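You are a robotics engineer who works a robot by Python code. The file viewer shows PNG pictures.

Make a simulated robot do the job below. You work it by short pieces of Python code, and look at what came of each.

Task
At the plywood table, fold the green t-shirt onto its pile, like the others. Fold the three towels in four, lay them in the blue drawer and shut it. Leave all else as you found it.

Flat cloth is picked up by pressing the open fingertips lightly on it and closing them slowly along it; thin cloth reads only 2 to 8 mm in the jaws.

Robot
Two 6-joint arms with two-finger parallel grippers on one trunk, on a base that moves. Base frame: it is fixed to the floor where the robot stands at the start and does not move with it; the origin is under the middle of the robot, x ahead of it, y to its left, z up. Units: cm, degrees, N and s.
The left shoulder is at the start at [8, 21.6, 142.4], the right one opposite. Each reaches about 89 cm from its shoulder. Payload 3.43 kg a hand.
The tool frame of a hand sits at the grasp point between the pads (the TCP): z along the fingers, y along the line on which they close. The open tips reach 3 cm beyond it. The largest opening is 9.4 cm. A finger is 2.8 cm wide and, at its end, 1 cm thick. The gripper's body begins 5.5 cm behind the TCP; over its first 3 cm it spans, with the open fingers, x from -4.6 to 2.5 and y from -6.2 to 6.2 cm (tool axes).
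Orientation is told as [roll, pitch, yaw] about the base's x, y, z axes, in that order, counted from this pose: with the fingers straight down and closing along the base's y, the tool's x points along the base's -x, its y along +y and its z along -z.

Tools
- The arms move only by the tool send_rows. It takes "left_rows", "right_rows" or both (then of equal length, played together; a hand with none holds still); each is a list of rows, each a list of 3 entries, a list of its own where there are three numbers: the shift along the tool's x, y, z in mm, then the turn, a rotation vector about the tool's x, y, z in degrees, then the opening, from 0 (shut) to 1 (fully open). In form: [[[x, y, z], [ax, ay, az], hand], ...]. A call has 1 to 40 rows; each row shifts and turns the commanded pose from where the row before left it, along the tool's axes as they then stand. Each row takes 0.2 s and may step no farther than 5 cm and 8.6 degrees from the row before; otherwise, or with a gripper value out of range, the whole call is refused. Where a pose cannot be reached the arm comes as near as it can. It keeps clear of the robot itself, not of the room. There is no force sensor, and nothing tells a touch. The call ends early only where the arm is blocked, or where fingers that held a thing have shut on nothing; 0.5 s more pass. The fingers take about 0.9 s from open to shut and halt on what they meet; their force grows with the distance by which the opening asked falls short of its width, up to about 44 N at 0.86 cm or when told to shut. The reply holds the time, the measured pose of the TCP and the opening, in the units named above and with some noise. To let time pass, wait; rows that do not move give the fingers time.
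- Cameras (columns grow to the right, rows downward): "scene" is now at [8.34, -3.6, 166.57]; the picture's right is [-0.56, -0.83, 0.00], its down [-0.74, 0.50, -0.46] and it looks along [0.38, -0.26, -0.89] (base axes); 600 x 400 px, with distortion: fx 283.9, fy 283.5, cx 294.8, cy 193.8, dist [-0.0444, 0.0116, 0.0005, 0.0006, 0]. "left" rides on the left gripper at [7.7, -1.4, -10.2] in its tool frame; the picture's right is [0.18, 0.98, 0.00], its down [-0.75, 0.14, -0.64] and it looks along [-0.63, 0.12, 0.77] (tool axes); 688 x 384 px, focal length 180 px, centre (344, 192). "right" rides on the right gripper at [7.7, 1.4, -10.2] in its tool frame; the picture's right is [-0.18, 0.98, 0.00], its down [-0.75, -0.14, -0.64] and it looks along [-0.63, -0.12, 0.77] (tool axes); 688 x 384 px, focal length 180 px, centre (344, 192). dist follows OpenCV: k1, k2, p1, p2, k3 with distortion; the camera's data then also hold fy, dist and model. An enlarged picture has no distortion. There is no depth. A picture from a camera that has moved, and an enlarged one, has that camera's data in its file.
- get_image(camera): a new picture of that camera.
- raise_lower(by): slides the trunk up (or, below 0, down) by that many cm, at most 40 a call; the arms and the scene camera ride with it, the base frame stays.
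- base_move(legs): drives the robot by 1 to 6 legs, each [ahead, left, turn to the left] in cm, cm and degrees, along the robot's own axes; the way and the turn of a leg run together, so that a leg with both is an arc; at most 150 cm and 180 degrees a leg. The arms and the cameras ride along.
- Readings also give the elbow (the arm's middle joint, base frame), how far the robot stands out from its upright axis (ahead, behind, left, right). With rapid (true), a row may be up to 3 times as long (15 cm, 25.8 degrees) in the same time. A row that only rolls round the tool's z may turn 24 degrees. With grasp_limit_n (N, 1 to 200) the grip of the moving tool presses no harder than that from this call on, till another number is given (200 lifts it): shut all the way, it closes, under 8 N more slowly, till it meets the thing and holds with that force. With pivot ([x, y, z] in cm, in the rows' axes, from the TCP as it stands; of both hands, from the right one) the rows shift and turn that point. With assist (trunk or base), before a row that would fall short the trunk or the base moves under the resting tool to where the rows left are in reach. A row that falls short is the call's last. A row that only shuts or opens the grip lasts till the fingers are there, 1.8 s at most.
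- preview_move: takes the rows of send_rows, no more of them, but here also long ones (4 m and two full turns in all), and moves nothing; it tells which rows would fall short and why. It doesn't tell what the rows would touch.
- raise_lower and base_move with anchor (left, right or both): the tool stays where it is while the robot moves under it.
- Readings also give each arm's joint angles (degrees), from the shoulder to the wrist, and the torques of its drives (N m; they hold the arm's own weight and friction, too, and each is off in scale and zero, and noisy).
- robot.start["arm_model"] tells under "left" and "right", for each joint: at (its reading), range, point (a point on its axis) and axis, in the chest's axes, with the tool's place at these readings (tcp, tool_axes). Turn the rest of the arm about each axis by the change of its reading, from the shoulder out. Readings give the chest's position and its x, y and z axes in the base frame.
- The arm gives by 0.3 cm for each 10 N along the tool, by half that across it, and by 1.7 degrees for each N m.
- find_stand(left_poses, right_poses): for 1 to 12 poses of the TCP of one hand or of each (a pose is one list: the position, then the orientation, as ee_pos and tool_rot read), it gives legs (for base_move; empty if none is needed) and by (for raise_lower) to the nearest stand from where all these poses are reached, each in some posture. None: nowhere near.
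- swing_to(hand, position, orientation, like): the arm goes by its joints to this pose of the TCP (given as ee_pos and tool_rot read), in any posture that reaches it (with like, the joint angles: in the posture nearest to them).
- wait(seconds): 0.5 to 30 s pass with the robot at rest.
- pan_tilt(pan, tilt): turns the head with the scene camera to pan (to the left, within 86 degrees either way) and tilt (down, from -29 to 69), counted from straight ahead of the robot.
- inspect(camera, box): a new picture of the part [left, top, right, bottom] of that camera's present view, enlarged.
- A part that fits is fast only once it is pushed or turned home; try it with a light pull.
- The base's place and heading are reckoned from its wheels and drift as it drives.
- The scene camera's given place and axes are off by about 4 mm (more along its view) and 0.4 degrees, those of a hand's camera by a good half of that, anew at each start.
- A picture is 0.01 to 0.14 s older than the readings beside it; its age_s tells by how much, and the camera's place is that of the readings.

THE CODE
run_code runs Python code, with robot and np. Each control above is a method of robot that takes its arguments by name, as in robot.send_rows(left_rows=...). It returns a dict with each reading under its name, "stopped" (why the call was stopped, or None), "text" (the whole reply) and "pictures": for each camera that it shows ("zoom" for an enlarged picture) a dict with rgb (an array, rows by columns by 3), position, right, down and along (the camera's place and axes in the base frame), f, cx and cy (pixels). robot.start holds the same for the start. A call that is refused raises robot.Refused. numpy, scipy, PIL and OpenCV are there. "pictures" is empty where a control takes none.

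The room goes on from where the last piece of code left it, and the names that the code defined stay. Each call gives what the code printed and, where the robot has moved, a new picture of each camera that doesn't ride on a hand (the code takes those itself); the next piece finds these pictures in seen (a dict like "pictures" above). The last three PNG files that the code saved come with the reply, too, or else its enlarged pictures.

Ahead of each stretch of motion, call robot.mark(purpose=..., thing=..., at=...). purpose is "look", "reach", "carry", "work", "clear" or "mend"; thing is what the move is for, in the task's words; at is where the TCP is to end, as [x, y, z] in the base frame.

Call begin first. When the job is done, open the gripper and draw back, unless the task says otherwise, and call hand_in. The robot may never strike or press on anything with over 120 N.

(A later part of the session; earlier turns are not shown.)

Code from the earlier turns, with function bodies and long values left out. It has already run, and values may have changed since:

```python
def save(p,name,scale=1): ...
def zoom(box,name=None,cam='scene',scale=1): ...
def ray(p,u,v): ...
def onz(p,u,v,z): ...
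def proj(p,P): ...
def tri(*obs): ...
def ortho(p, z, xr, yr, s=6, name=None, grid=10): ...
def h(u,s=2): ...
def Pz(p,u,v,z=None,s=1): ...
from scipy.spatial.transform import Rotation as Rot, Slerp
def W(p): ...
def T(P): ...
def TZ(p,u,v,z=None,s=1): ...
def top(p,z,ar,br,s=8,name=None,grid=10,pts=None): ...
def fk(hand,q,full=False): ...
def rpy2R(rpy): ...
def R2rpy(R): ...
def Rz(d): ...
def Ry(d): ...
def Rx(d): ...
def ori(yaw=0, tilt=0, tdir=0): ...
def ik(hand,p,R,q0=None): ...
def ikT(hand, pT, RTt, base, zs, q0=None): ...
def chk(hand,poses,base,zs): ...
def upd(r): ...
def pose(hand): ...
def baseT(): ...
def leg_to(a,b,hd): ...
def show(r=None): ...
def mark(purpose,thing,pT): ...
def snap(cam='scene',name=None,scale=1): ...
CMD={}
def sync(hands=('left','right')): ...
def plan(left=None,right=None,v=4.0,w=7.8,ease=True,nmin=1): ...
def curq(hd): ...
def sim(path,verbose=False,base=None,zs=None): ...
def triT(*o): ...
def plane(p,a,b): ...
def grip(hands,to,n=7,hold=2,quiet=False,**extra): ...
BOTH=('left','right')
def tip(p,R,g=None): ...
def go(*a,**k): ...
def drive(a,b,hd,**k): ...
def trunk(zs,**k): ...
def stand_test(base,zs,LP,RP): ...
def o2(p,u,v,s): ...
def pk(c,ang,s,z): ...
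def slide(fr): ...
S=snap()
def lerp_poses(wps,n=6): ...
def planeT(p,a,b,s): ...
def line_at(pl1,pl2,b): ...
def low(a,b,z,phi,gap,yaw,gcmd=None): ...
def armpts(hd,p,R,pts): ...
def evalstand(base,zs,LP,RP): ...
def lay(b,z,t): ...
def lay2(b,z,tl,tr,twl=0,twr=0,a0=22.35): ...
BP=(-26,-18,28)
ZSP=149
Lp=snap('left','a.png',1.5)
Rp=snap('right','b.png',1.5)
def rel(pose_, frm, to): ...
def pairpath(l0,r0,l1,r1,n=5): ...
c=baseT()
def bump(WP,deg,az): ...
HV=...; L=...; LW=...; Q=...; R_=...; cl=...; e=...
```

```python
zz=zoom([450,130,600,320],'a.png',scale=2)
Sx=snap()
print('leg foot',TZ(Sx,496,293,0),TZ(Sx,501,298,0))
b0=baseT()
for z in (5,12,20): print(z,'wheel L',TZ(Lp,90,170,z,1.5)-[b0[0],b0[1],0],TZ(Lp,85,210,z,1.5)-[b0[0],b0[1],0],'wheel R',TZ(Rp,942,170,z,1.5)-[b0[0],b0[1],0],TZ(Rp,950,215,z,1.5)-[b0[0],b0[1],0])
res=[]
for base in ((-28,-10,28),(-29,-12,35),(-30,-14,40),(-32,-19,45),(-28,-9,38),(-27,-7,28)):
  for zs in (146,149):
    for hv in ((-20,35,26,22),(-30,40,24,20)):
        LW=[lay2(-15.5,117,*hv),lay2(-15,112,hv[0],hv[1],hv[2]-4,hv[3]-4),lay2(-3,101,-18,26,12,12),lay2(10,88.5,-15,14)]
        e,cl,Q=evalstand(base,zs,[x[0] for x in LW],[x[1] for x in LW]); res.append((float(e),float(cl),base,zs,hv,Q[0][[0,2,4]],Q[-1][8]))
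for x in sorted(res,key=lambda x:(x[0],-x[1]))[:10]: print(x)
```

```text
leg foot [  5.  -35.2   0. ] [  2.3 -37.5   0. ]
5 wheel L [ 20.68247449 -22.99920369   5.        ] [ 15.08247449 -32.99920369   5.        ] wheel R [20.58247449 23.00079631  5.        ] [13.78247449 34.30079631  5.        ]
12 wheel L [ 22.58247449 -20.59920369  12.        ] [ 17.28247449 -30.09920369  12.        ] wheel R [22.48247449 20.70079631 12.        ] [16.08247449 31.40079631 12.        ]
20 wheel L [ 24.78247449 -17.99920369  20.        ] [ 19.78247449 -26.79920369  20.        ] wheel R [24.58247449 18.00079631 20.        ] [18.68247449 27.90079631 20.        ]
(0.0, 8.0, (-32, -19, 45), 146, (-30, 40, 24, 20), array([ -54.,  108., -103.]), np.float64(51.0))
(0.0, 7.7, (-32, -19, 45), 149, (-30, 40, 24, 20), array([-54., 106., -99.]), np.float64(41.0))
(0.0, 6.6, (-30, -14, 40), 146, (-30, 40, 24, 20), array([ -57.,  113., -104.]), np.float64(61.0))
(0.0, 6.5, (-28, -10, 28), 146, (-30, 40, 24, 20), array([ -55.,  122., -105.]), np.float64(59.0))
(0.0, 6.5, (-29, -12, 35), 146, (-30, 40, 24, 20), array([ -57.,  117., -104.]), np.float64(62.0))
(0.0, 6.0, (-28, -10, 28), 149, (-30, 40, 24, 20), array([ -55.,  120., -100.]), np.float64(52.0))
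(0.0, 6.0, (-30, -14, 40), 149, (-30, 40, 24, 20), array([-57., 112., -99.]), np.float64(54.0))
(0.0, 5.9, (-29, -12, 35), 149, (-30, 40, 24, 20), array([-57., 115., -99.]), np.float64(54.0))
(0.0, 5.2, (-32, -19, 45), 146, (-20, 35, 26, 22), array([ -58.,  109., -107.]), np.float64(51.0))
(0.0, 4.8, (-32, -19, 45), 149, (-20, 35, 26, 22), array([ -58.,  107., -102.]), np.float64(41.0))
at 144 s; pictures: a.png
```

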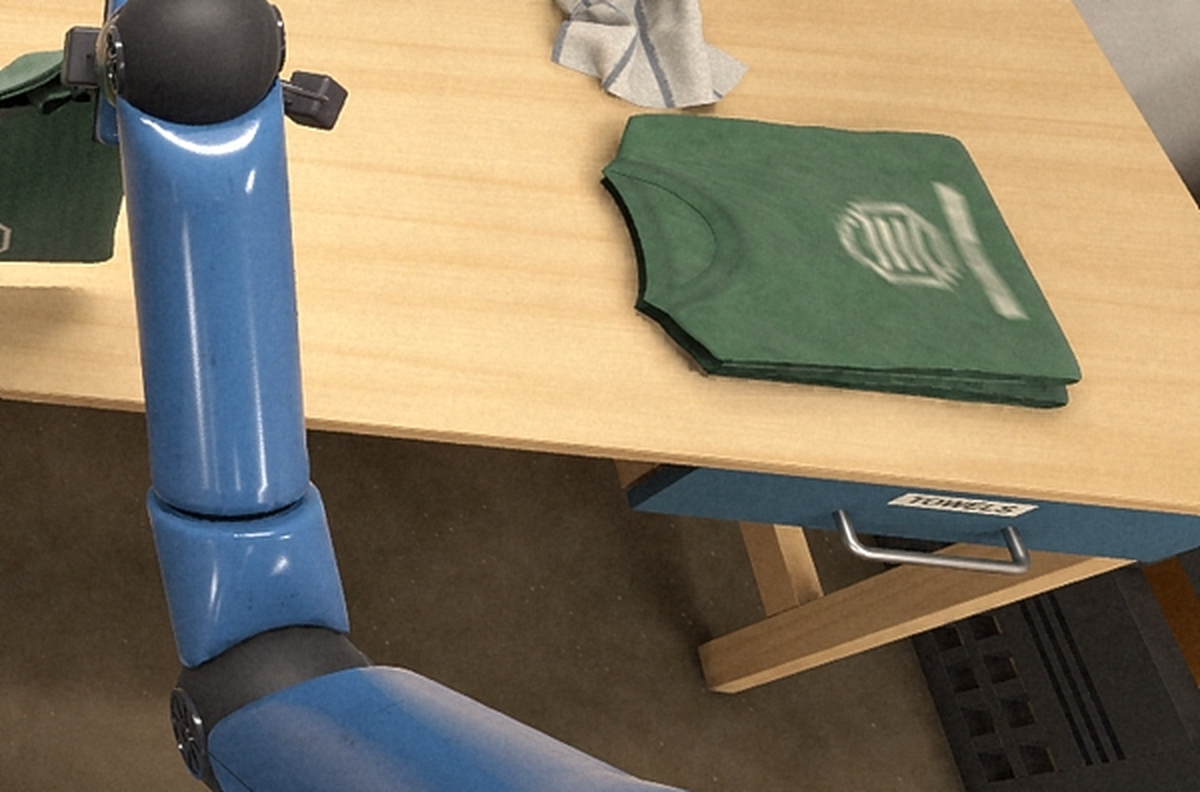

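```python
BP=(-31,-13,40)
HV=lay2(-15.5,117,-25,38,25,21)
L,R_=pairpath(CMD['left'],CMD['right'],rel(HV[0],BP,c),rel(HV[1],BP,c))
L=bump(L,10,-30)
go(L,R_,dry=True,v=3,w=6)
go(L,R_,v=3,w=6)
drive(-32,-12,40)
upd(robot.pan_tilt(pan=-18,tilt=58)); show()
Lp=snap('left','b.png',1.5);Rp=snap('right','c.png',1.5)
S=snap(); top(S,85.7,(-5,50),(-35,35),s=12,grid=5,name='a.png')
```

```text
left rows 17 worst 0.04 qmin [ -60.   19.  109.  -12. -115.  -78.] qmax [-17.  24. 118.  13. -94.  32.] max dq 7.0 elbow zmin 116 amax -32
right rows 17 worst 0.00 qmin [ -16.    8.  113.  -11. -109. -157.] qmax [ 48.  19. 130.  41. -94. -78.] max dq 5.0 elbow zmin 114 amax -32
arm-arm axis distance min 13.2
preview: left hand would fall short: row 16, 17 (row 16: the arm would meet the robot's body; short by 2.7 cm and 5.0 degrees; no clear posture reaches the last pose from here; it does with the base -10.0 cm ahead and 0.0 to the left and the trunk moved by -15.0; it does with the tool turned by [3.0, 12.0, -9.0] degrees about the base axes; with assist the robot looks for a place from which the rows are in reach)
Traceback (most recent call last):
  File "code60", line 7, in <module>
    go(L,R_,v=3,w=6)
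    ~~^^^^^^^^^^^^^^
  File "code19", line 7, in go
    with contextlib.redirect_stdout(buf): r=_go2(*a,**k)
                                            ~~~~^^^^^^^^
  File "code17", line 13, in go
    if 'every row is in reach' not in t and not force: raise RuntimeError('preview: '+t)
                                                       ^^^^^^^^^^^^^^^^^^^^^^^^^^^^^^^^^
RuntimeError: preview: left hand would fall short: row 16, 17 (row 16: the arm would meet the robot's body; short by 2.7 cm and 5.0 degrees; no clear posture reaches the last pose from here; it does with the base -10.0 cm ahead and 0.0 to the left and the trunk moved by -15.0; it does with the tool turned by [3.0, 12.0, -9.0] degrees about the base axes; with assist the robot looks for a place from which the rows are in reach)
at 144 s; pictures: scene
```

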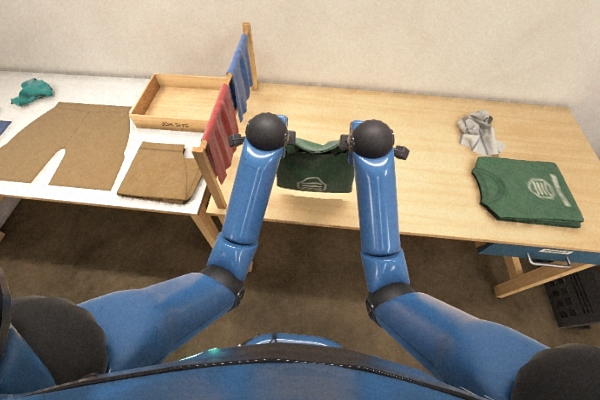

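```python
def prev(L=None,R_=None,**kw):
    rows,path=plan(L,R_,**kw)
    return robot.preview_move(**{k+'_rows':x[:40] for k,x in rows.items()})['text'][:170]
for BPt,hv in (((-30,-12,30),(-25,38,25,21)),((-30,-12,32),(-28,38,24,20)),((-31,-14,34),(-28,38,24,20)),((-29,-11,27),(-25,38,26,21))):
    HV=lay2(-15,117,*hv)
    L,R_=pairpath(CMD['left'],CMD['right'],rel(HV[0],BPt,c),rel(HV[1],BPt,c))
    L=bump(L,12,-30)
    LW=[HV,lay2(-15,112,hv[0],hv[1],hv[2]-4,hv[3]-4),lay2(-3,101,-18,26,12,12),lay2(10,88.5,-15,16,0,4)]
    e,cl,Q=evalstand(BPt,ZSP,[x[0] for x in LW],[x[1] for x in LW]); print(BPt,hv,e,cl,Q[0][0],Q[-1][8],prev(L,R_,v=3,w=6))
```

```text
(-30, -12, 30) (-25, 38, 25, 21) 0.0 5.5 -55.0 50.0 every row is in reach
(-30, -12, 32) (-28, 38, 24, 20) 0.0 5.7 -54.0 53.0 every row is in reach
(-31, -14, 34) (-28, 38, 24, 20) 0.0 6.4 -53.0 48.0 every row is in reach
(-29, -11, 27) (-25, 38, 26, 21) 0.0 5.4 -55.0 51.0 every row is in reach
at 144 s; pictures: scene
```

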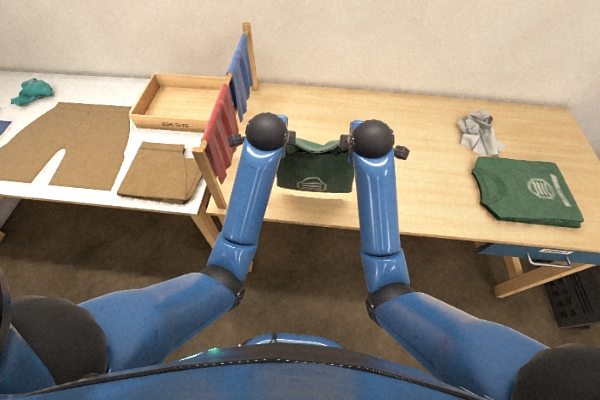

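```python
BP=(-31,-14,34)
HV=lay2(-15,117,-28,38,24,20)
L,R_=pairpath(CMD['left'],CMD['right'],rel(HV[0],BP,c),rel(HV[1],BP,c))
L=bump(L,12,-30)
go(L,R_,v=3,w=6)
drive(-31.5,-13.5,34)
upd(robot.pan_tilt(pan=-18,tilt=58)); show()
Lp=snap('left','b.png',1.5);Rp=snap('right','c.png',1.5)
S=snap(); top(S,85.7,(-5,50),(-35,35),s=12,grid=5,name='a.png')
```

```text
left at [-19.32  57.96 119.62] off [0.04 0.01 0.2 ] rot off 0.3 gap 0.9 tq [0.9, 15.61, 0.55, 6.57, 0.36, 0.65, 0.18]
right at [ -4.31  44.35 119.26] off [-0.05  0.    0.04] rot off 0.3 gap 0.95 tq [-0.07, 12.16, 0.22, 8.22, 0.32, 1.28, -0.2]
base [-31.8 -10.2  34.4]
left [ 10.15 -10.18 119.6 ] rpy [-30.3 -21.1  11.9] gap 0.9 q [-53.1, 20.5, 0.0, 114.3, 16.3, -101.2, 33.0] tq [0.84, 16.03, 0.62, 6.01, 0.27, 0.65, 0.23]
right [ 30.2  -13.27 119.25] rpy [-40.   15.8 167.2] gap 0.93 q [36.5, 12.2, 0.0, 123.1, 38.5, -107.4, -154.1] tq [0.27, 12.76, 0.25, 8.1, 0.42, 1.21, -0.21]
t 155.9 base [-31.9 -10.1  34.4] zs 149.02 out [53.0, 38.0, 35.0, 50.0] head [-18.1, 58.0]
at 157 s; pictures: scene, b.png, c.png, a.png
```

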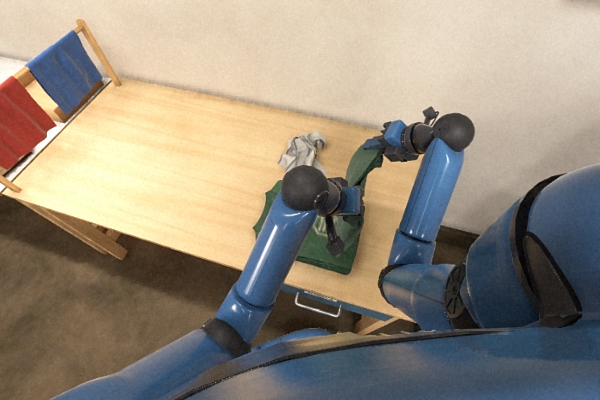

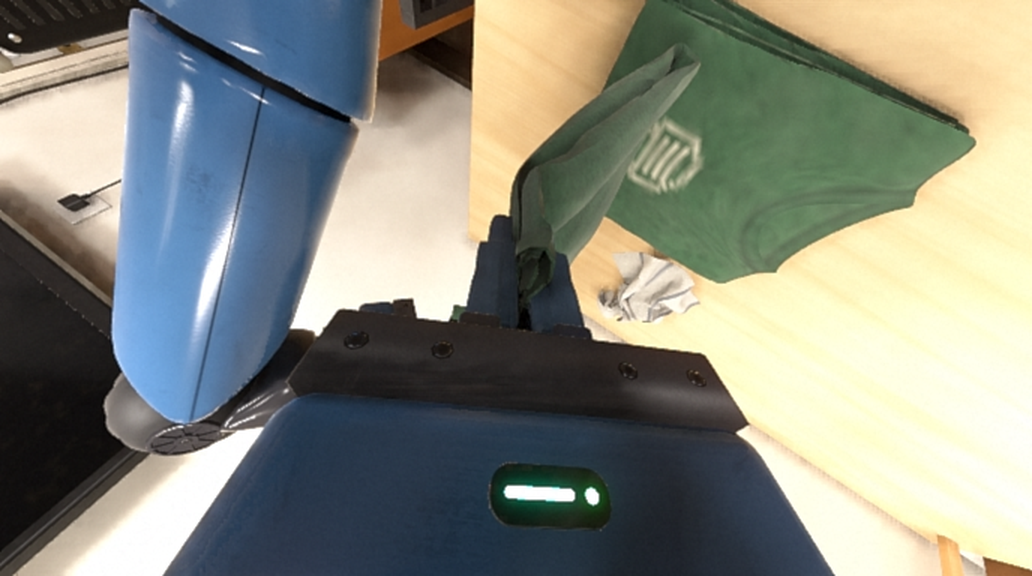

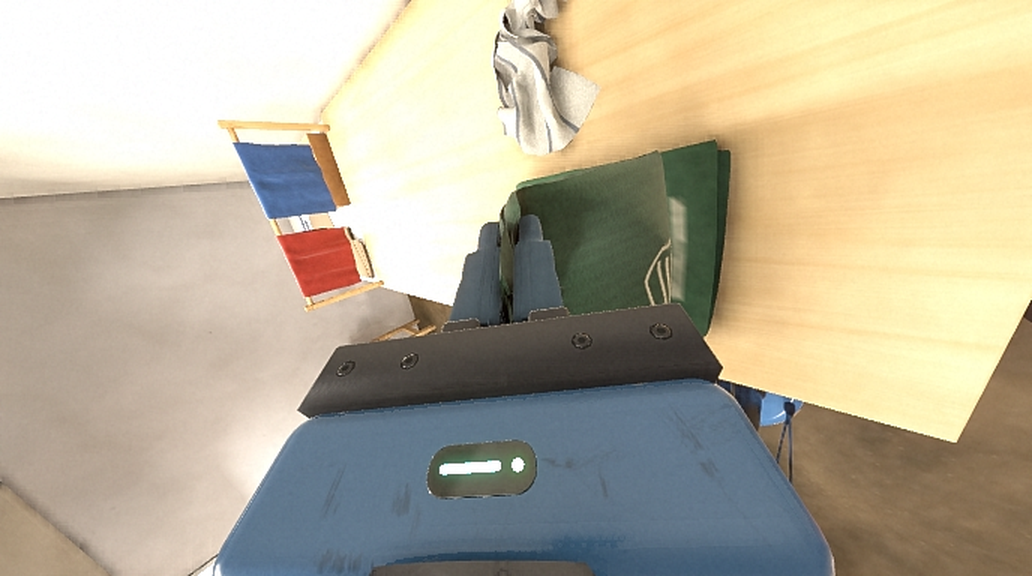

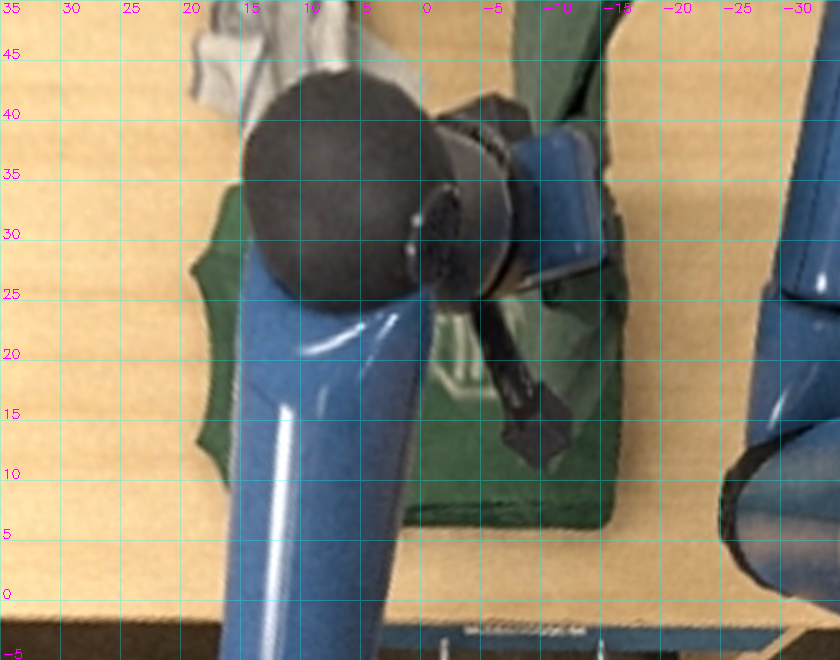

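```python
zs_=zoom([240,130,400,290],'a.png',scale=2)
top(Lp,85.9,(0,45),(-25,28),s=12,grid=5,name='b.png')
top(Rp,85.9,(0,45),(-25,28),s=12,grid=5,name='c.png')
```

```text
at 160 s; pictures: a.png, b.png, c.png
```

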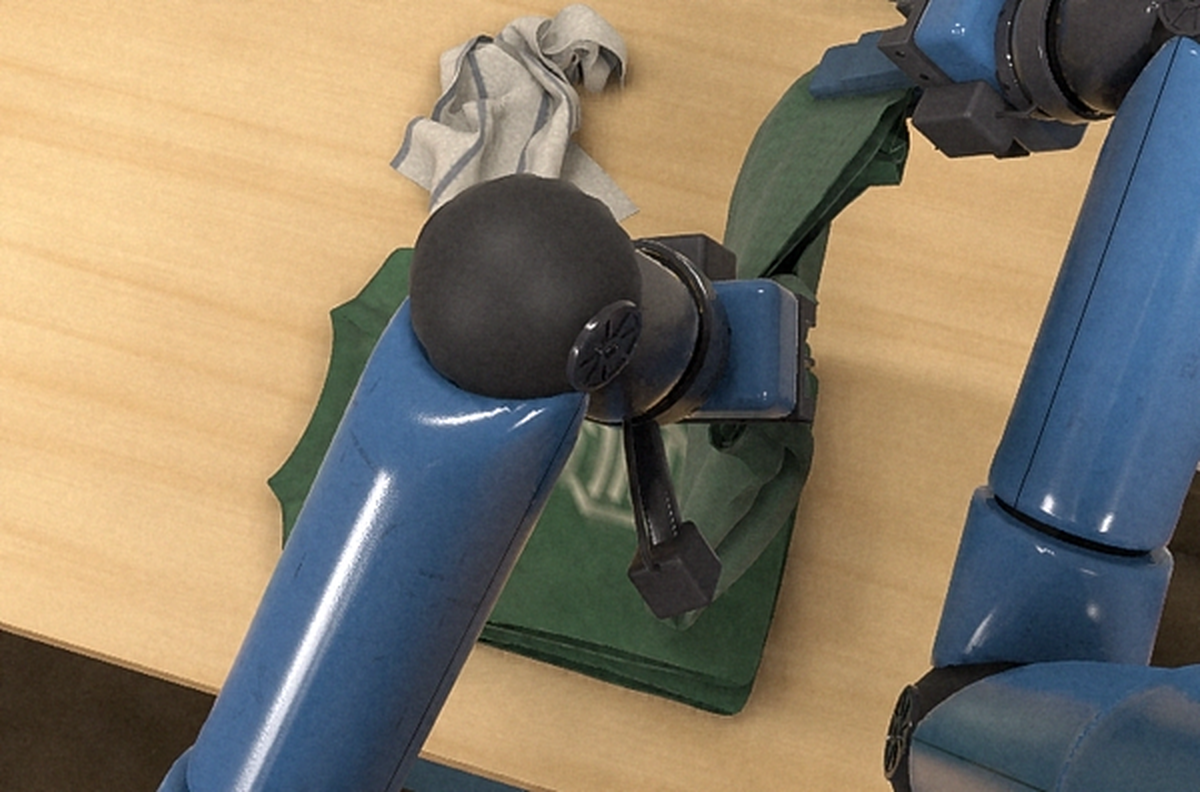

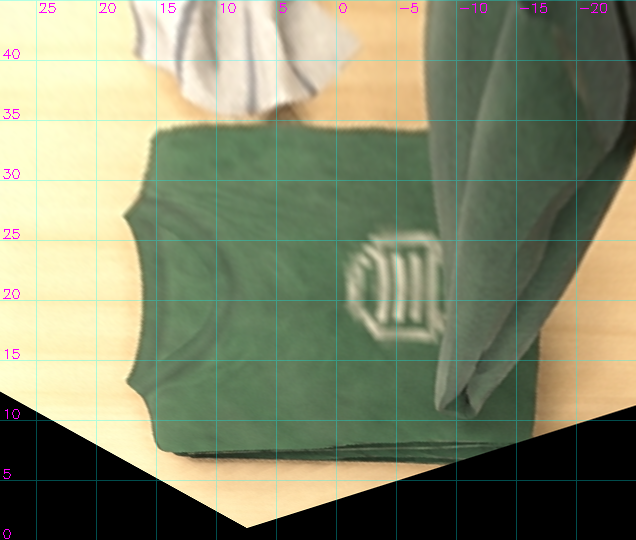

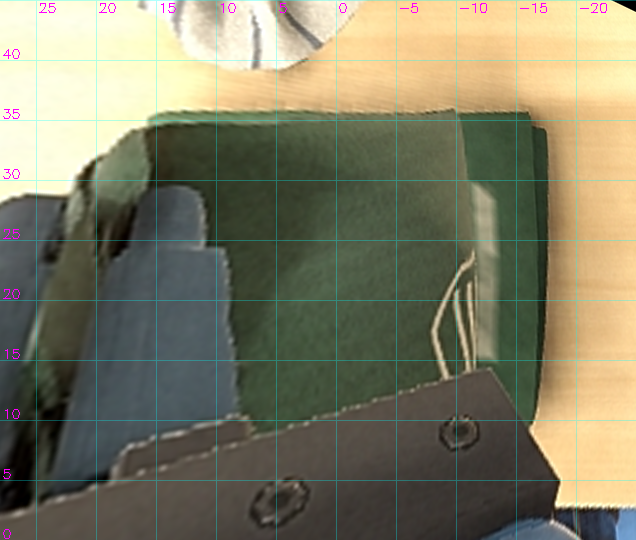

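```python
print('neckF',triT(o2(zs_,331,311,2),o2(Lp,776,270,1.5)),'neckN',triT(o2(zs_,269,481,2),o2(Lp,913,205,1.5)))
print('packet near low',triT(o2(zs_,682,628,2),o2(Lp,688,44,1.5)))
print('pile near fold corner',triT(o2(zs_,754,680,2),o2(Rp,706,337,1.5)))
for hd in BOTH: p,R=pose(hd); print(hd,(p+3*R[:,2]).round(1))
A_=21.6
LW=[lay2(-15,115,-28,38,22,19,A_),lay2(-14.5,111,-27,36,20,16,A_),lay2(-3,100.5,-20,26,12,12,A_),lay2(9.5,88.6,-15,16,0,4,A_)]
L=[x[0] for x in LW];R_=[x[1] for x in LW]
go(L,R_,dry=True,v=2.2,w=5)
print(evalstand(baseT(),ZSP,L,R_)[:2])
```

```text
neckF (array([29.54, 20.1 , 81.91]), [0.07, 0.07]) neckN (array([13.99, 19.18, 83.36]), [0.03, 0.03])
packet near low (array([  8.42, -10.55,  91.63]), [0.34, 0.34])
pile near fold corner (array([  8.84, -16.35,  84.91]), [0.06, 0.06])
left [ 11.4 -11.5 117.2]
right [ 31.2 -11.5 117. ]
left rows 20 worst 0.00 qmin [ -57.   16.   62.   15. -101.   -5.] qmax [-30.  23. 114.  17. -87.  35.] max dq 5.0 elbow zmin 115 amax -20
right rows 20 worst 0.00 qmin [   3.    9.   58.   12. -109. -165.] qmax [  42.   26.  123.   41.  -72. -150.] max dq 7.0 elbow zmin 114 amax 3
arm-arm axis distance min 13.6
preview: every row is in reach
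(np.float64(0.0), np.float64(4.1))
at 163 s; pictures: scene
```

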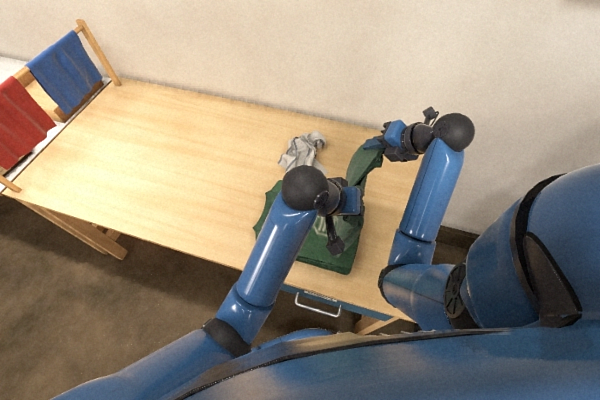

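```python
A_=21.3
LW=[lay2(-15.7,114,-29,38,22,19,A_),lay2(-15.7,110,-28,37,20,16,A_)]
go([x[0] for x in LW],[x[1] for x in LW],v=1.6,w=5)
Lp=snap('left','b.png',1.5);Rp=snap('right')
top(Rp,85.5,(0,45),(-25,28),s=12,grid=5,name='c.png')
```

```text
Traceback (most recent call last):
  File "code65", line 4, in <module>
    go([x[0] for x in LW],[x[1] for x in LW],v=1.6,w=5)
    ~~^^^^^^^^^^^^^^^^^^^^^^^^^^^^^^^^^^^^^^^^^^^^^^^^^
  File "code19", line 7, in go
    with contextlib.redirect_stdout(buf): r=_go2(*a,**k)
                                            ~~~~^^^^^^^^
  File "code17", line 13, in go
    if 'every row is in reach' not in t and not force: raise RuntimeError('preview: '+t)
                                                       ^^^^^^^^^^^^^^^^^^^^^^^^^^^^^^^^^
RuntimeError: preview: left hand would fall short: row 4 (row 4: the arm would meet the robot's body; short by 1.0 cm and 1.0 degrees; no clear posture reaches the last pose from here; it does with the base -7.1 cm ahead and 7.1 to the left; it does with the tool turned by [-14.0, 4.0, -5.0] degrees about the base axes; with assist the robot looks for a place from which the rows are in reach)
at 165 s; pictures: scene
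```

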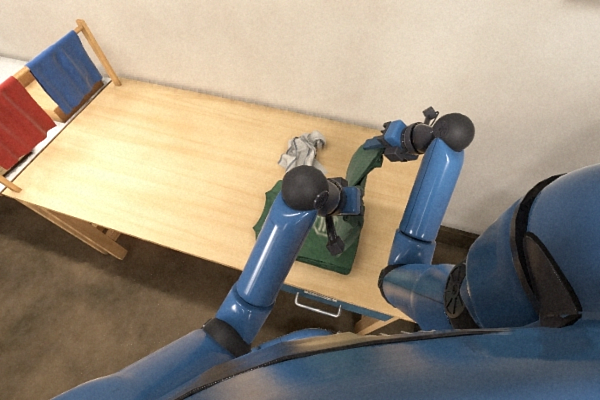

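```python
drive(-31.9,-14.3,34.4)
for hd in BOTH: p,R=pose(hd); print(hd,(p+3*R[:,2]).round(1))
LW=[lay2(-15.7,110,-27,36,20,16,A_)]
go([x[0] for x in LW],[x[1] for x in LW],v=1.6,w=5)
Lp=snap('left','b.png',1.5);Rp=snap('right','a.png',1.5)
top(Rp,85.5,(0,45),(-25,28),s=12,grid=5,name='c.png')
```

```text
base [-32.  -14.5  34.2]
left [ 11.3 -16.  117.2]
right [ 31.2 -16.1 117. ]
left at [ 10.32 -14.01 112.55] off [-0.    0.41  0.04] rot off 0.5 gap 0.9 tq [0.7, 15.65, 0.56, 6.34, 0.33, 0.45, 0.25]
right at [ 30.42 -16.99 112.32] off [-0.    0.41 -0.01] rot off 0.1 gap 0.93 tq [0.14, 12.29, 0.28, 9.18, 0.46, 0.84, -0.19]
at 169 s; pictures: scene, b.png, a.png, c.png
```

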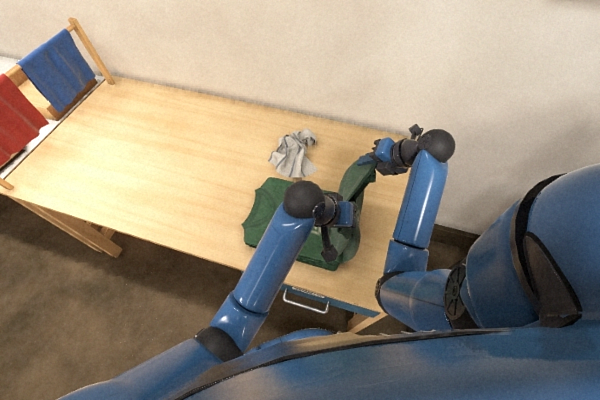

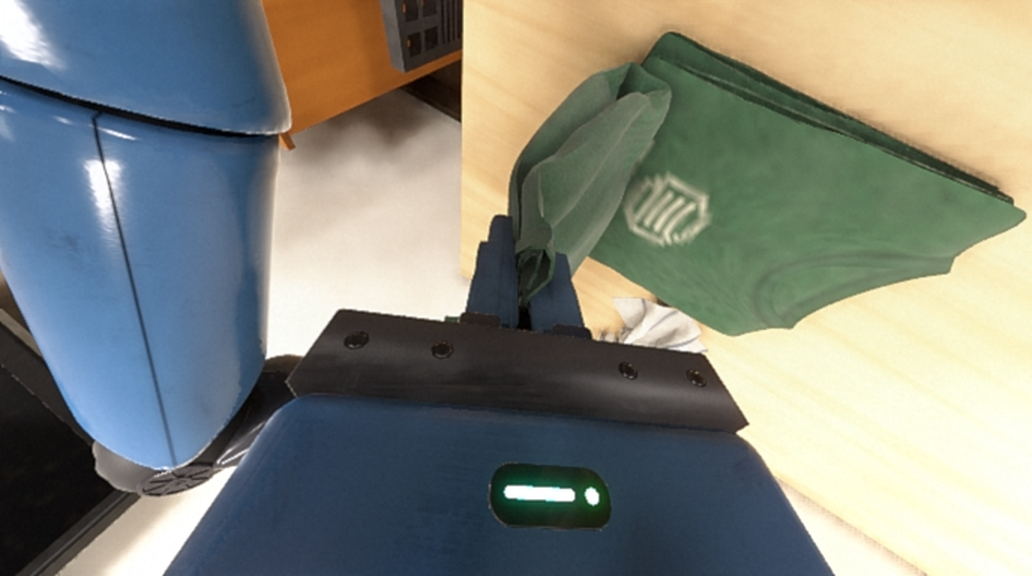

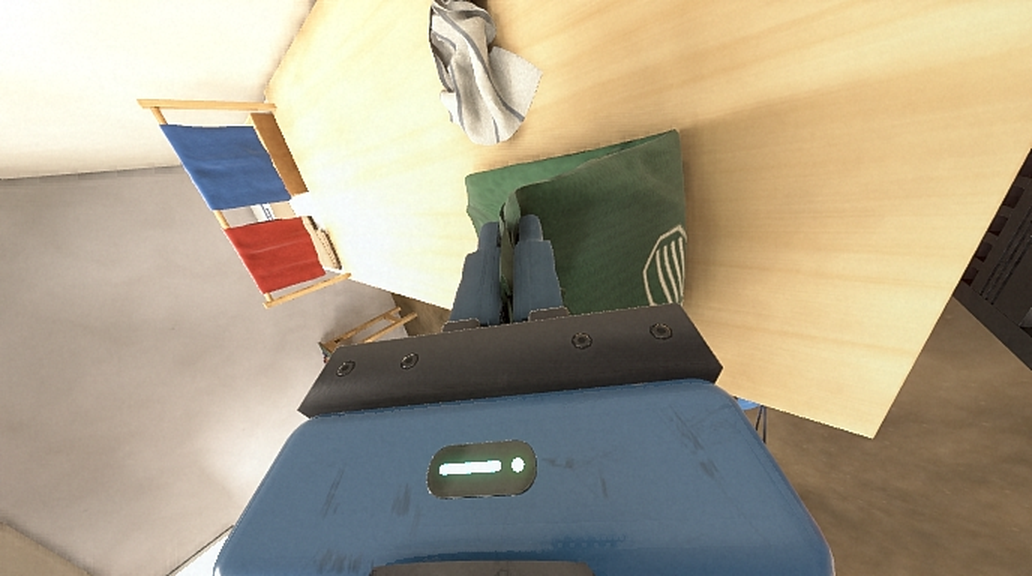

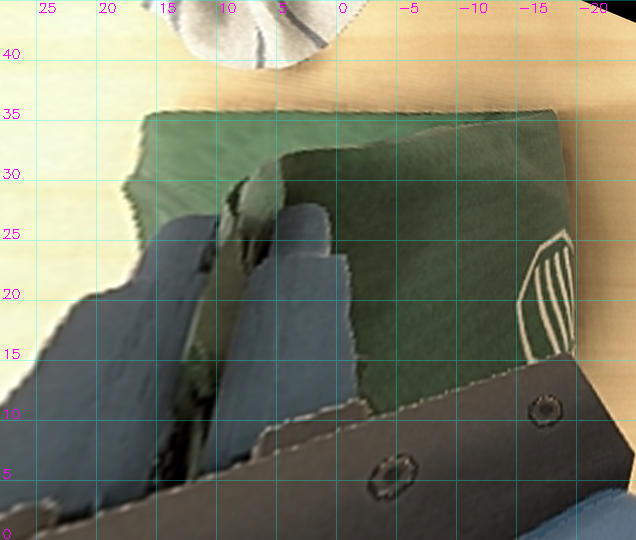

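```python
LW=[lay2(-10,107,-24,32,17,14,A_),lay2(0,99.5,-19,24,10,10,A_),lay2(9,90.5,-15,17,2,5,A_)]
go([x[0] for x in LW],[x[1] for x in LW],v=2.2,w=5)
Lp=snap('left','b.png',1.5);Rp=snap('right','a.png',1.5)
S=snap()
save(np.hstack([top(Rp,86.5,(0,45),(-25,28),s=12,grid=5),top(S,86.5,(0,45),(-25,28),s=12,grid=5)]),'c.png')
```

```text
left at [11.2  10.08 93.45] off [-0.05  0.31  0.05] rot off 0.4 gap 0.9 tq [0.58, 16.13, 0.64, 6.73, 0.09, -0.13, 0.22]
right at [30.99  8.5  93.29] off [ 0.    0.37 -0.07] rot off 0.4 gap 0.95 tq [0.18, 18.25, 0.23, 9.89, 0.19, 0.38, -0.07]
at 174 s; pictures: scene, b.png, a.png, c.png
```

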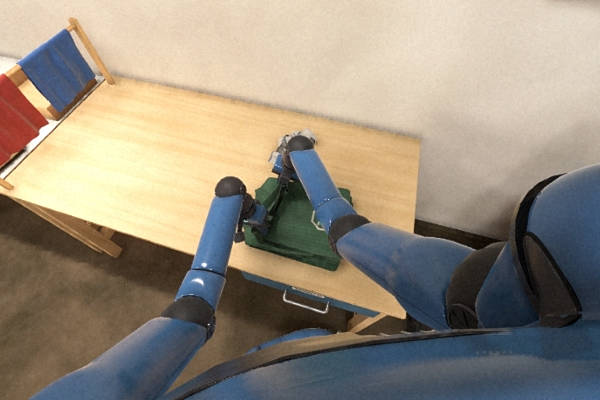

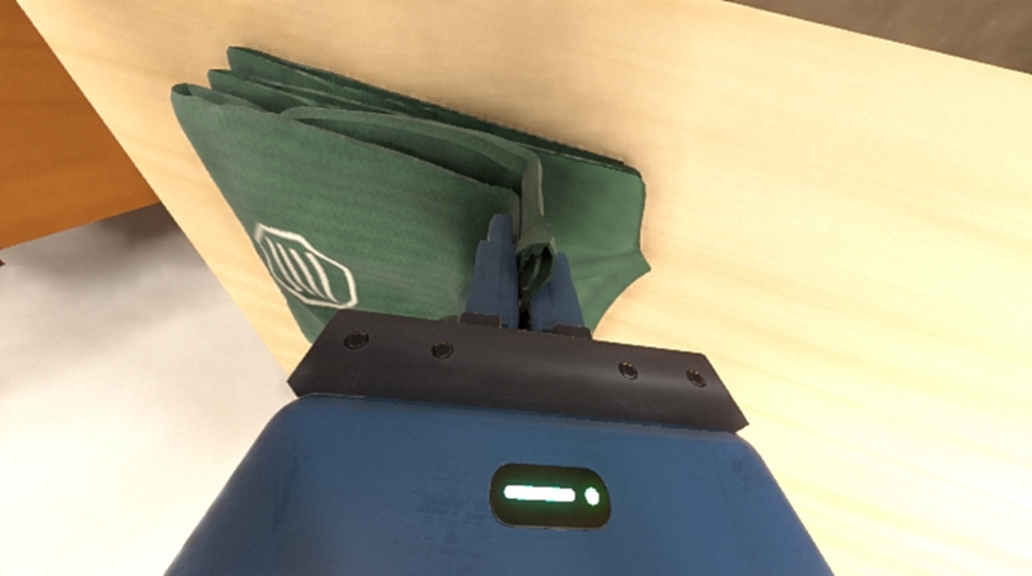

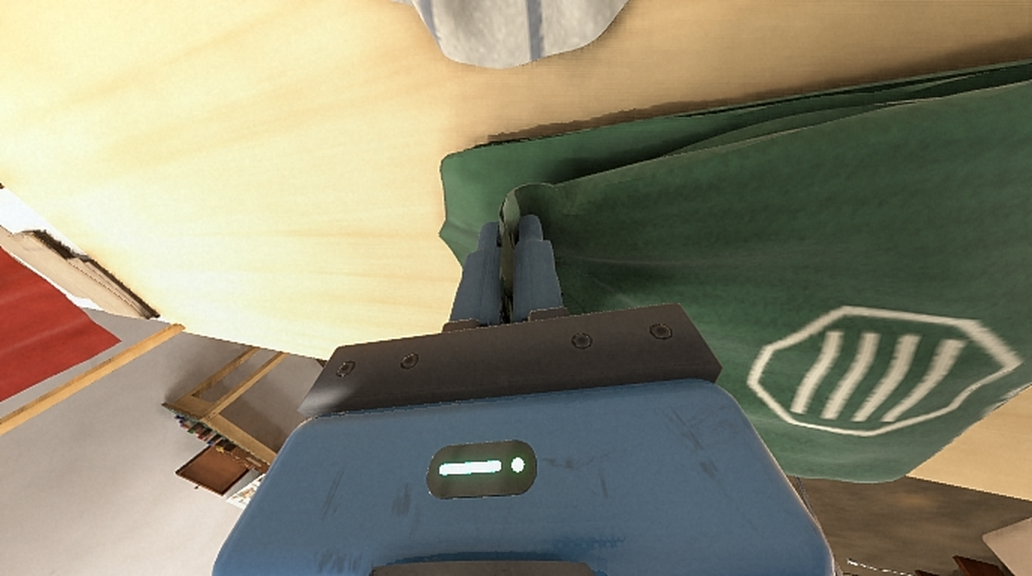

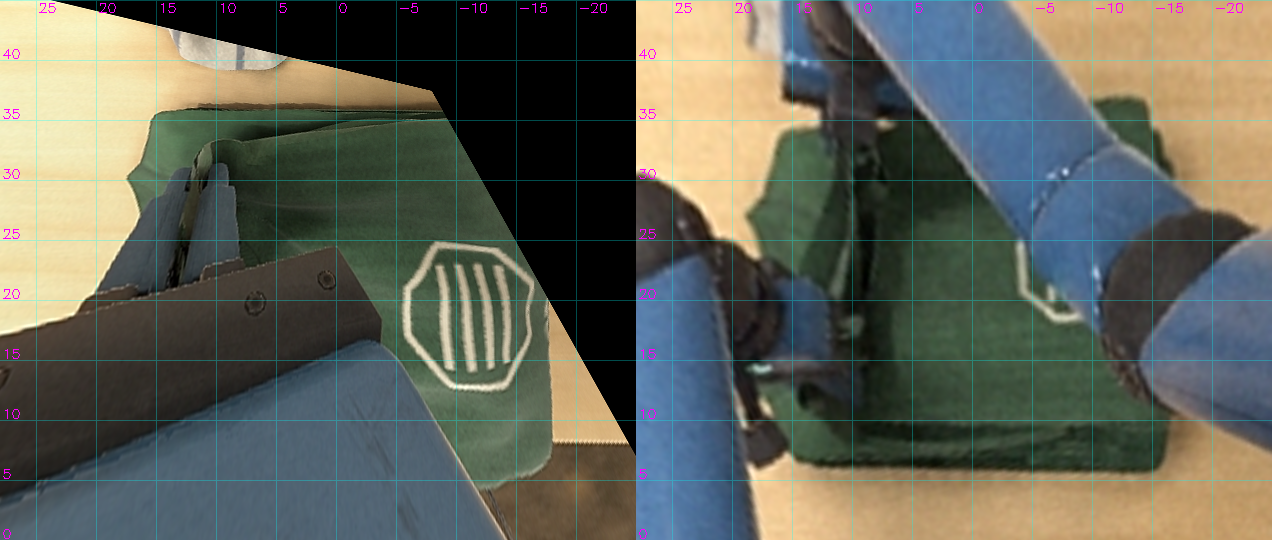

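```python
def g(w,x): return (w[0],w[1],x)
W1=lay2(10.2,88.2,-12,18,0,6,A_+0.2);W2=lay2(13.8,89.3,0,22,0,8,A_+0.2);W3=lay2(20,90.6,8,34,0,12,A_+0.2)
go([g(W1[0],0),g(W2[0],8),g(W3[0],8)],[g(W1[1],0),g(W2[1],8),g(W3[1],8)],dry=True,v=[1.5,0.7,1.6])
go([g(W1[0],0)],[g(W1[1],0)],v=1.5)
mark('clear','green t-shirt on its pile',(21,20,93))
go([g(W2[0],8),g(W3[0],8)],[g(W2[1],8),g(W3[1],8)],v=[0.7,1.6])
Lp=snap('left','b.png',1.5);Rp=snap('right','a.png',1.5)
zoom([225,155,365,280],'c.png',scale=2)
```

```text
left rows 12 worst 0.00 qmin [-27.  22.  61.  -8. -90. -10.] qmax [-24.  24.  69.  15. -87.  -7.] max dq 4.0 elbow zmin 117 amax -20
right rows 12 worst 0.00 qmin [  -7.   29.   43.   11.  -72. -147.] qmax [  -1.   33.   57.   22.  -46. -145.] max dq 5.0 elbow zmin 119 amax 4
arm-arm axis distance min 17.2
preview: every row is in reach
left at [11.52 11.07 91.16] off [-0.03  0.25  0.03] rot off 0.3 gap 0.9 tq [0.84, 17.83, 0.55, 6.12, -0.08, -0.09, 0.2]
right at [31.11  9.61 91.03] off [-0.03  0.33 -0.01] rot off 0.1 gap 0.95 tq [0.2, 17.95, 0.23, 9.2, 0.22, 0.55, -0.13]
left at [11.56 19.87 93.6 ] off [0.01 0.28 0.03] rot off 0.3 gap 8.03 tq [0.57, 16.87, 0.62, 6.58, -0.25, 0.04, 0.17]
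right at [30.72 18.7  92.98] off [-0.11  0.34 -0.05] rot off 0.3 gap 8.05 tq [0.59, 19.19, 0.29, 9.72, 0.26, 0.8, -0.1]
at 178 s; pictures: scene, b.png, a.png, c.png
```

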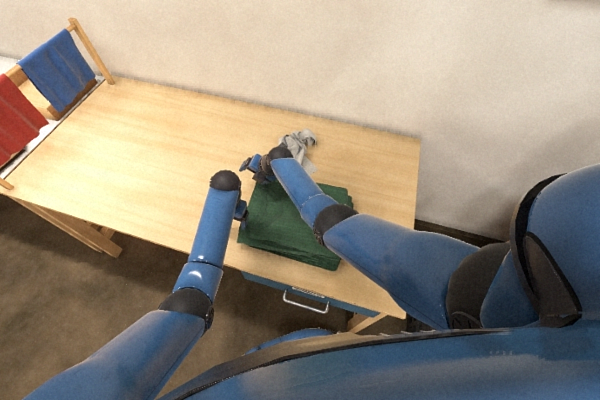

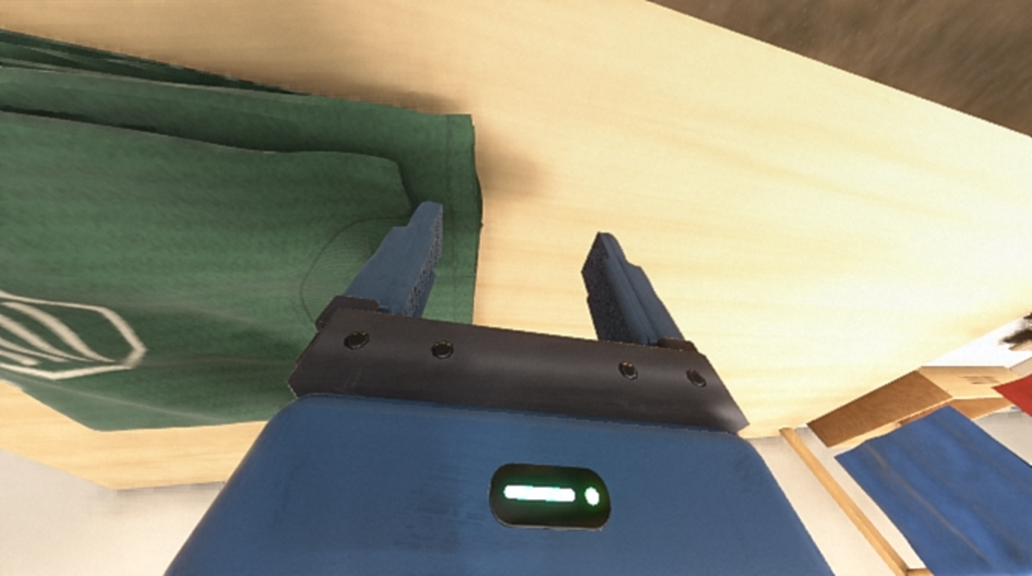

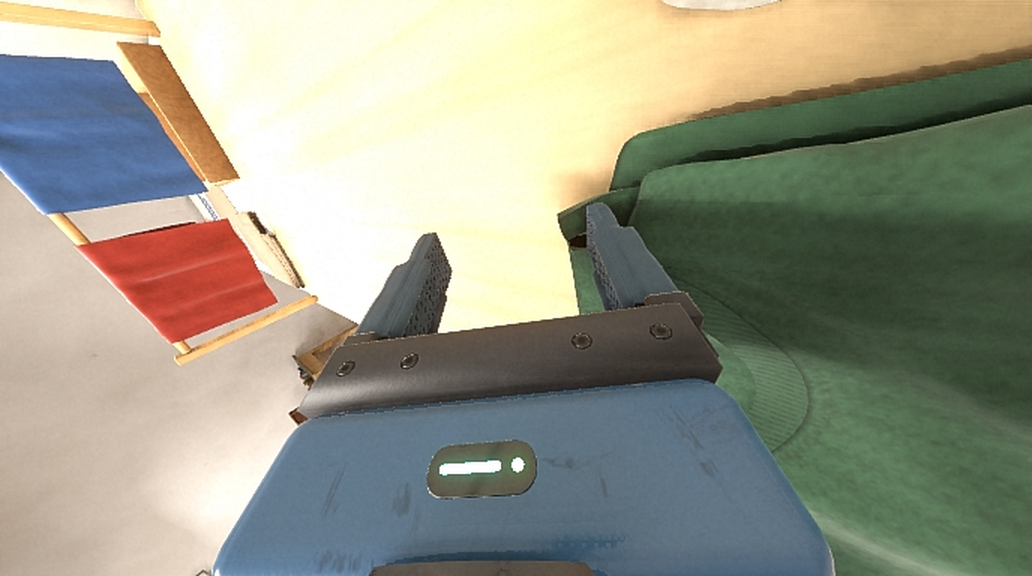

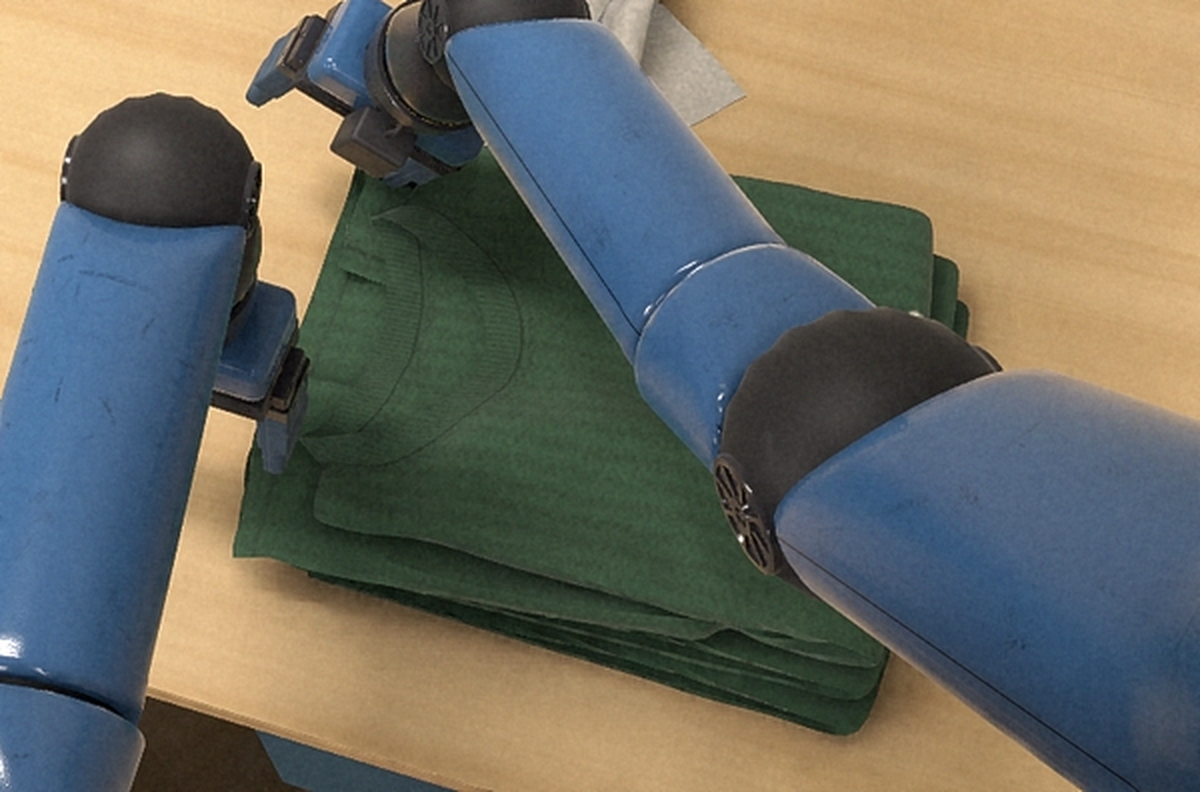

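```python
c=baseT(); BG=(-25,10,0)
l1=rel(tip((27,28,113),ori(0,25)),BG,c); r1=rel(tip((27,-10,113),ori(90,25)),BG,c)
print(l1[0],r1[0])
L=[tip((10,24,98),ori(5,12,60),6),g(l1,4)];R_=[tip((31,18,99),ori(170,30,65),6),g(r1,4)]
go(L,R_,dry=True)
go(L,R_)
mark('reach','grey towel',(44,10,86))
drive(*BG); trunk(135)
upd(robot.pan_tilt(pan=0,tilt=52)); show()
S=snap()
zg=zoom([250,125,350,200],'a.png',scale=2)
zp=zoom([235,175,375,285],'b.png',scale=2)
```

```text
[ -0.18850216  28.97563494 115.71892336] [ 21.17066619  -2.45342689 115.71892336]
left rows 10 worst 0.00 qmin [ -24.   10.   66.   -8. -111.  -11.] qmax [ -6.  24. 127.  -3. -89.   4.] max dq 9.0 elbow zmin 114 amax -20
right rows 10 worst 0.00 qmin [  -8.    9.   43.   -1. -111. -146.] qmax [ -3.  33. 127.  22. -46. -88.] max dq 11.0 elbow zmin 114 amax 4
arm-arm axis distance min 17.3
preview: every row is in reach
left at [ -0.15  29.42 115.6 ] off [ 0.04  0.45 -0.12] rot off 0.5 gap 4.15 tq [0.48, 12.34, 0.67, 5.32, -0.14, 0.41, 0.09]
right at [ 21.2   -2.05 115.66] off [ 0.03  0.41 -0.06] rot off 0.2 gap 4.15 tq [0.13, 11.66, 0.25, 7.71, 0.0, 0.79, -0.02]
base [-25.5   9.7   0.1]
zs 135.03
left [ 25.52  28.28 101.63] rpy [ -0.3 -24.7   0.1] gap 4.15 q [-5.1, 9.9, 0.0, 126.2, -2.0, -111.5, 3.9] tq [0.8, 12.05, 0.64, 5.51, -0.05, 0.48, 0.12]
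right [ 25.5   -9.7  101.67] rpy [-25.    0.1  90.1] gap 4.15 q [-3.4, 9.5, 0.0, 126.8, -1.7, -111.3, -87.6] tq [0.21, 11.13, 0.2, 7.89, -0.05, 0.74, -0.07]
t 186.7 base [-25.5   9.6   0.1] zs 135.03 out [55.0, 38.0, 35.0, 34.0] head [0.0, 52.1]
at 187 s; pictures: scene, a.png, b.png
```

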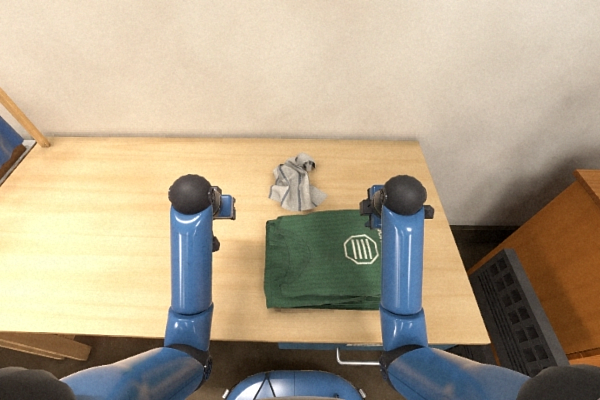

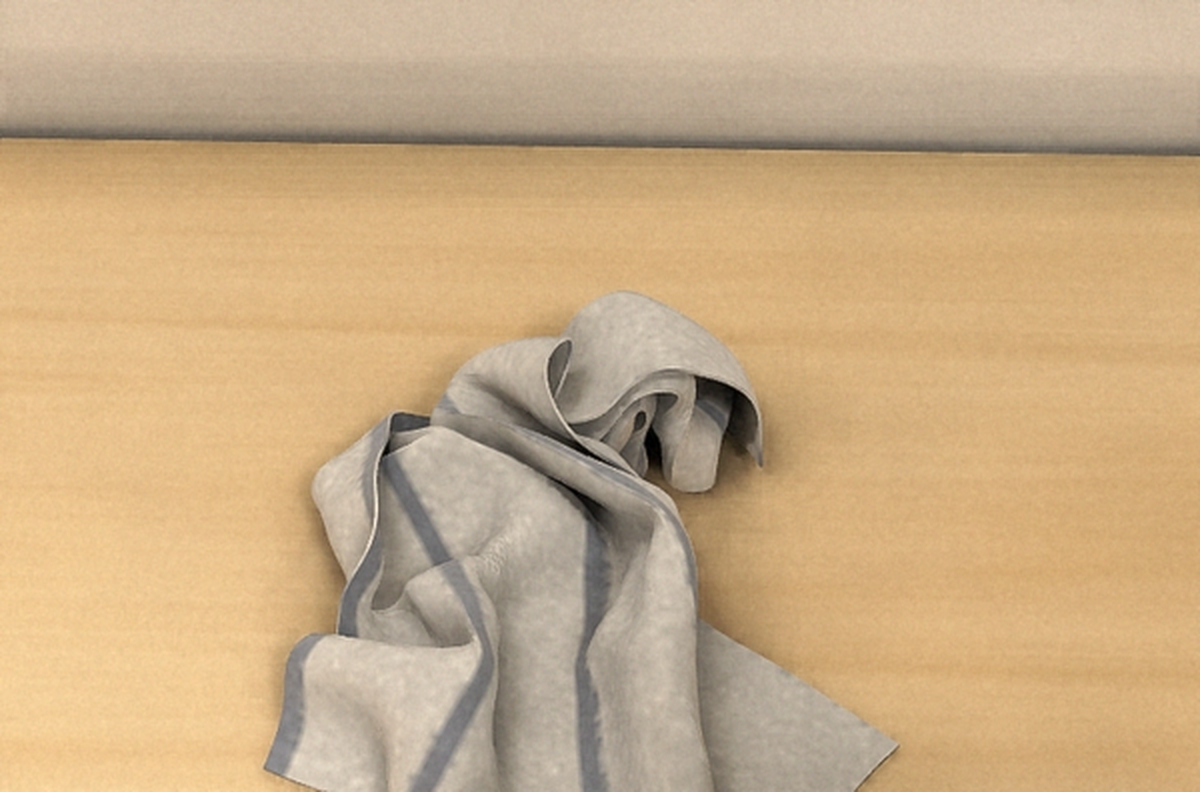

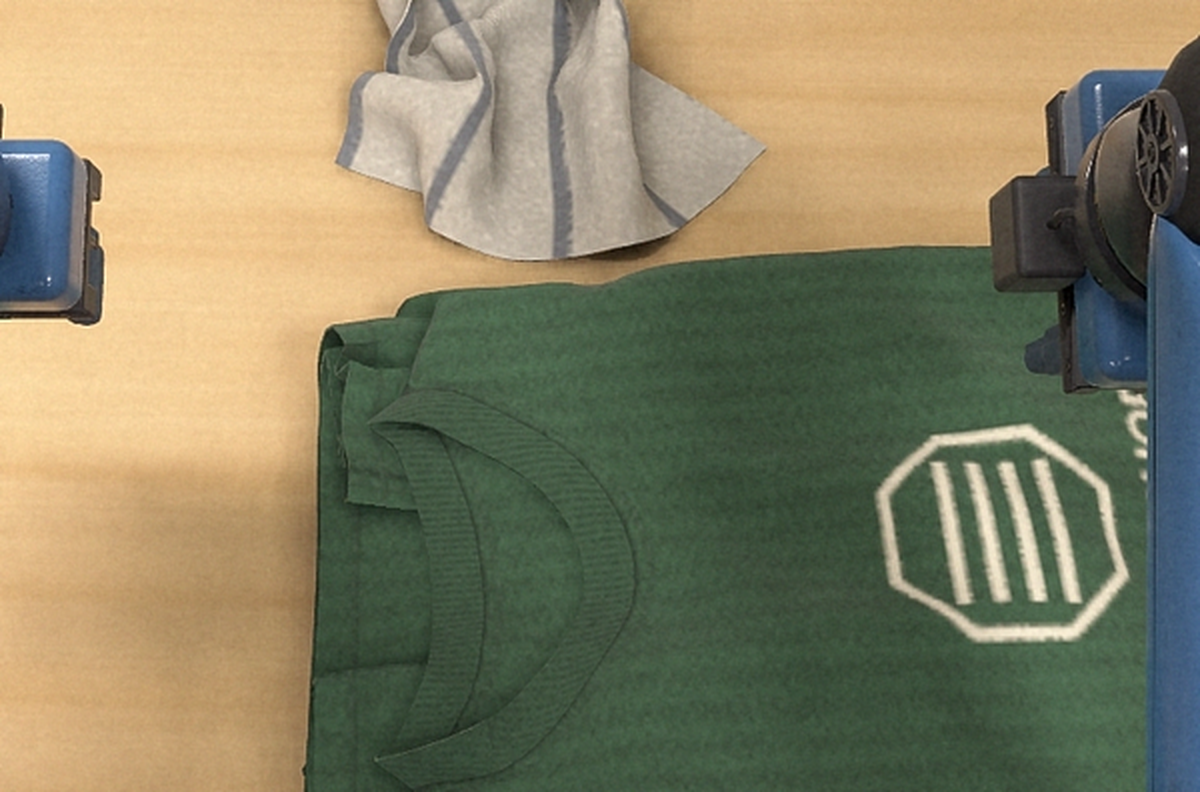

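```python
zg=zoom([255,150,340,220],'a.png',scale=2)
top(zg,82.3,(34,72),(-8,28),s=20,grid=2,name='b.png')
Lp=snap('left','c.png',1.5)
print(TZ(S,190,336,82),TZ(S,480,343,82))
```

```text
[ 0.3 36.6 82. ] [ -1.4 -37.   82. ]
at 187 s; pictures: a.png, b.png, c.png
```

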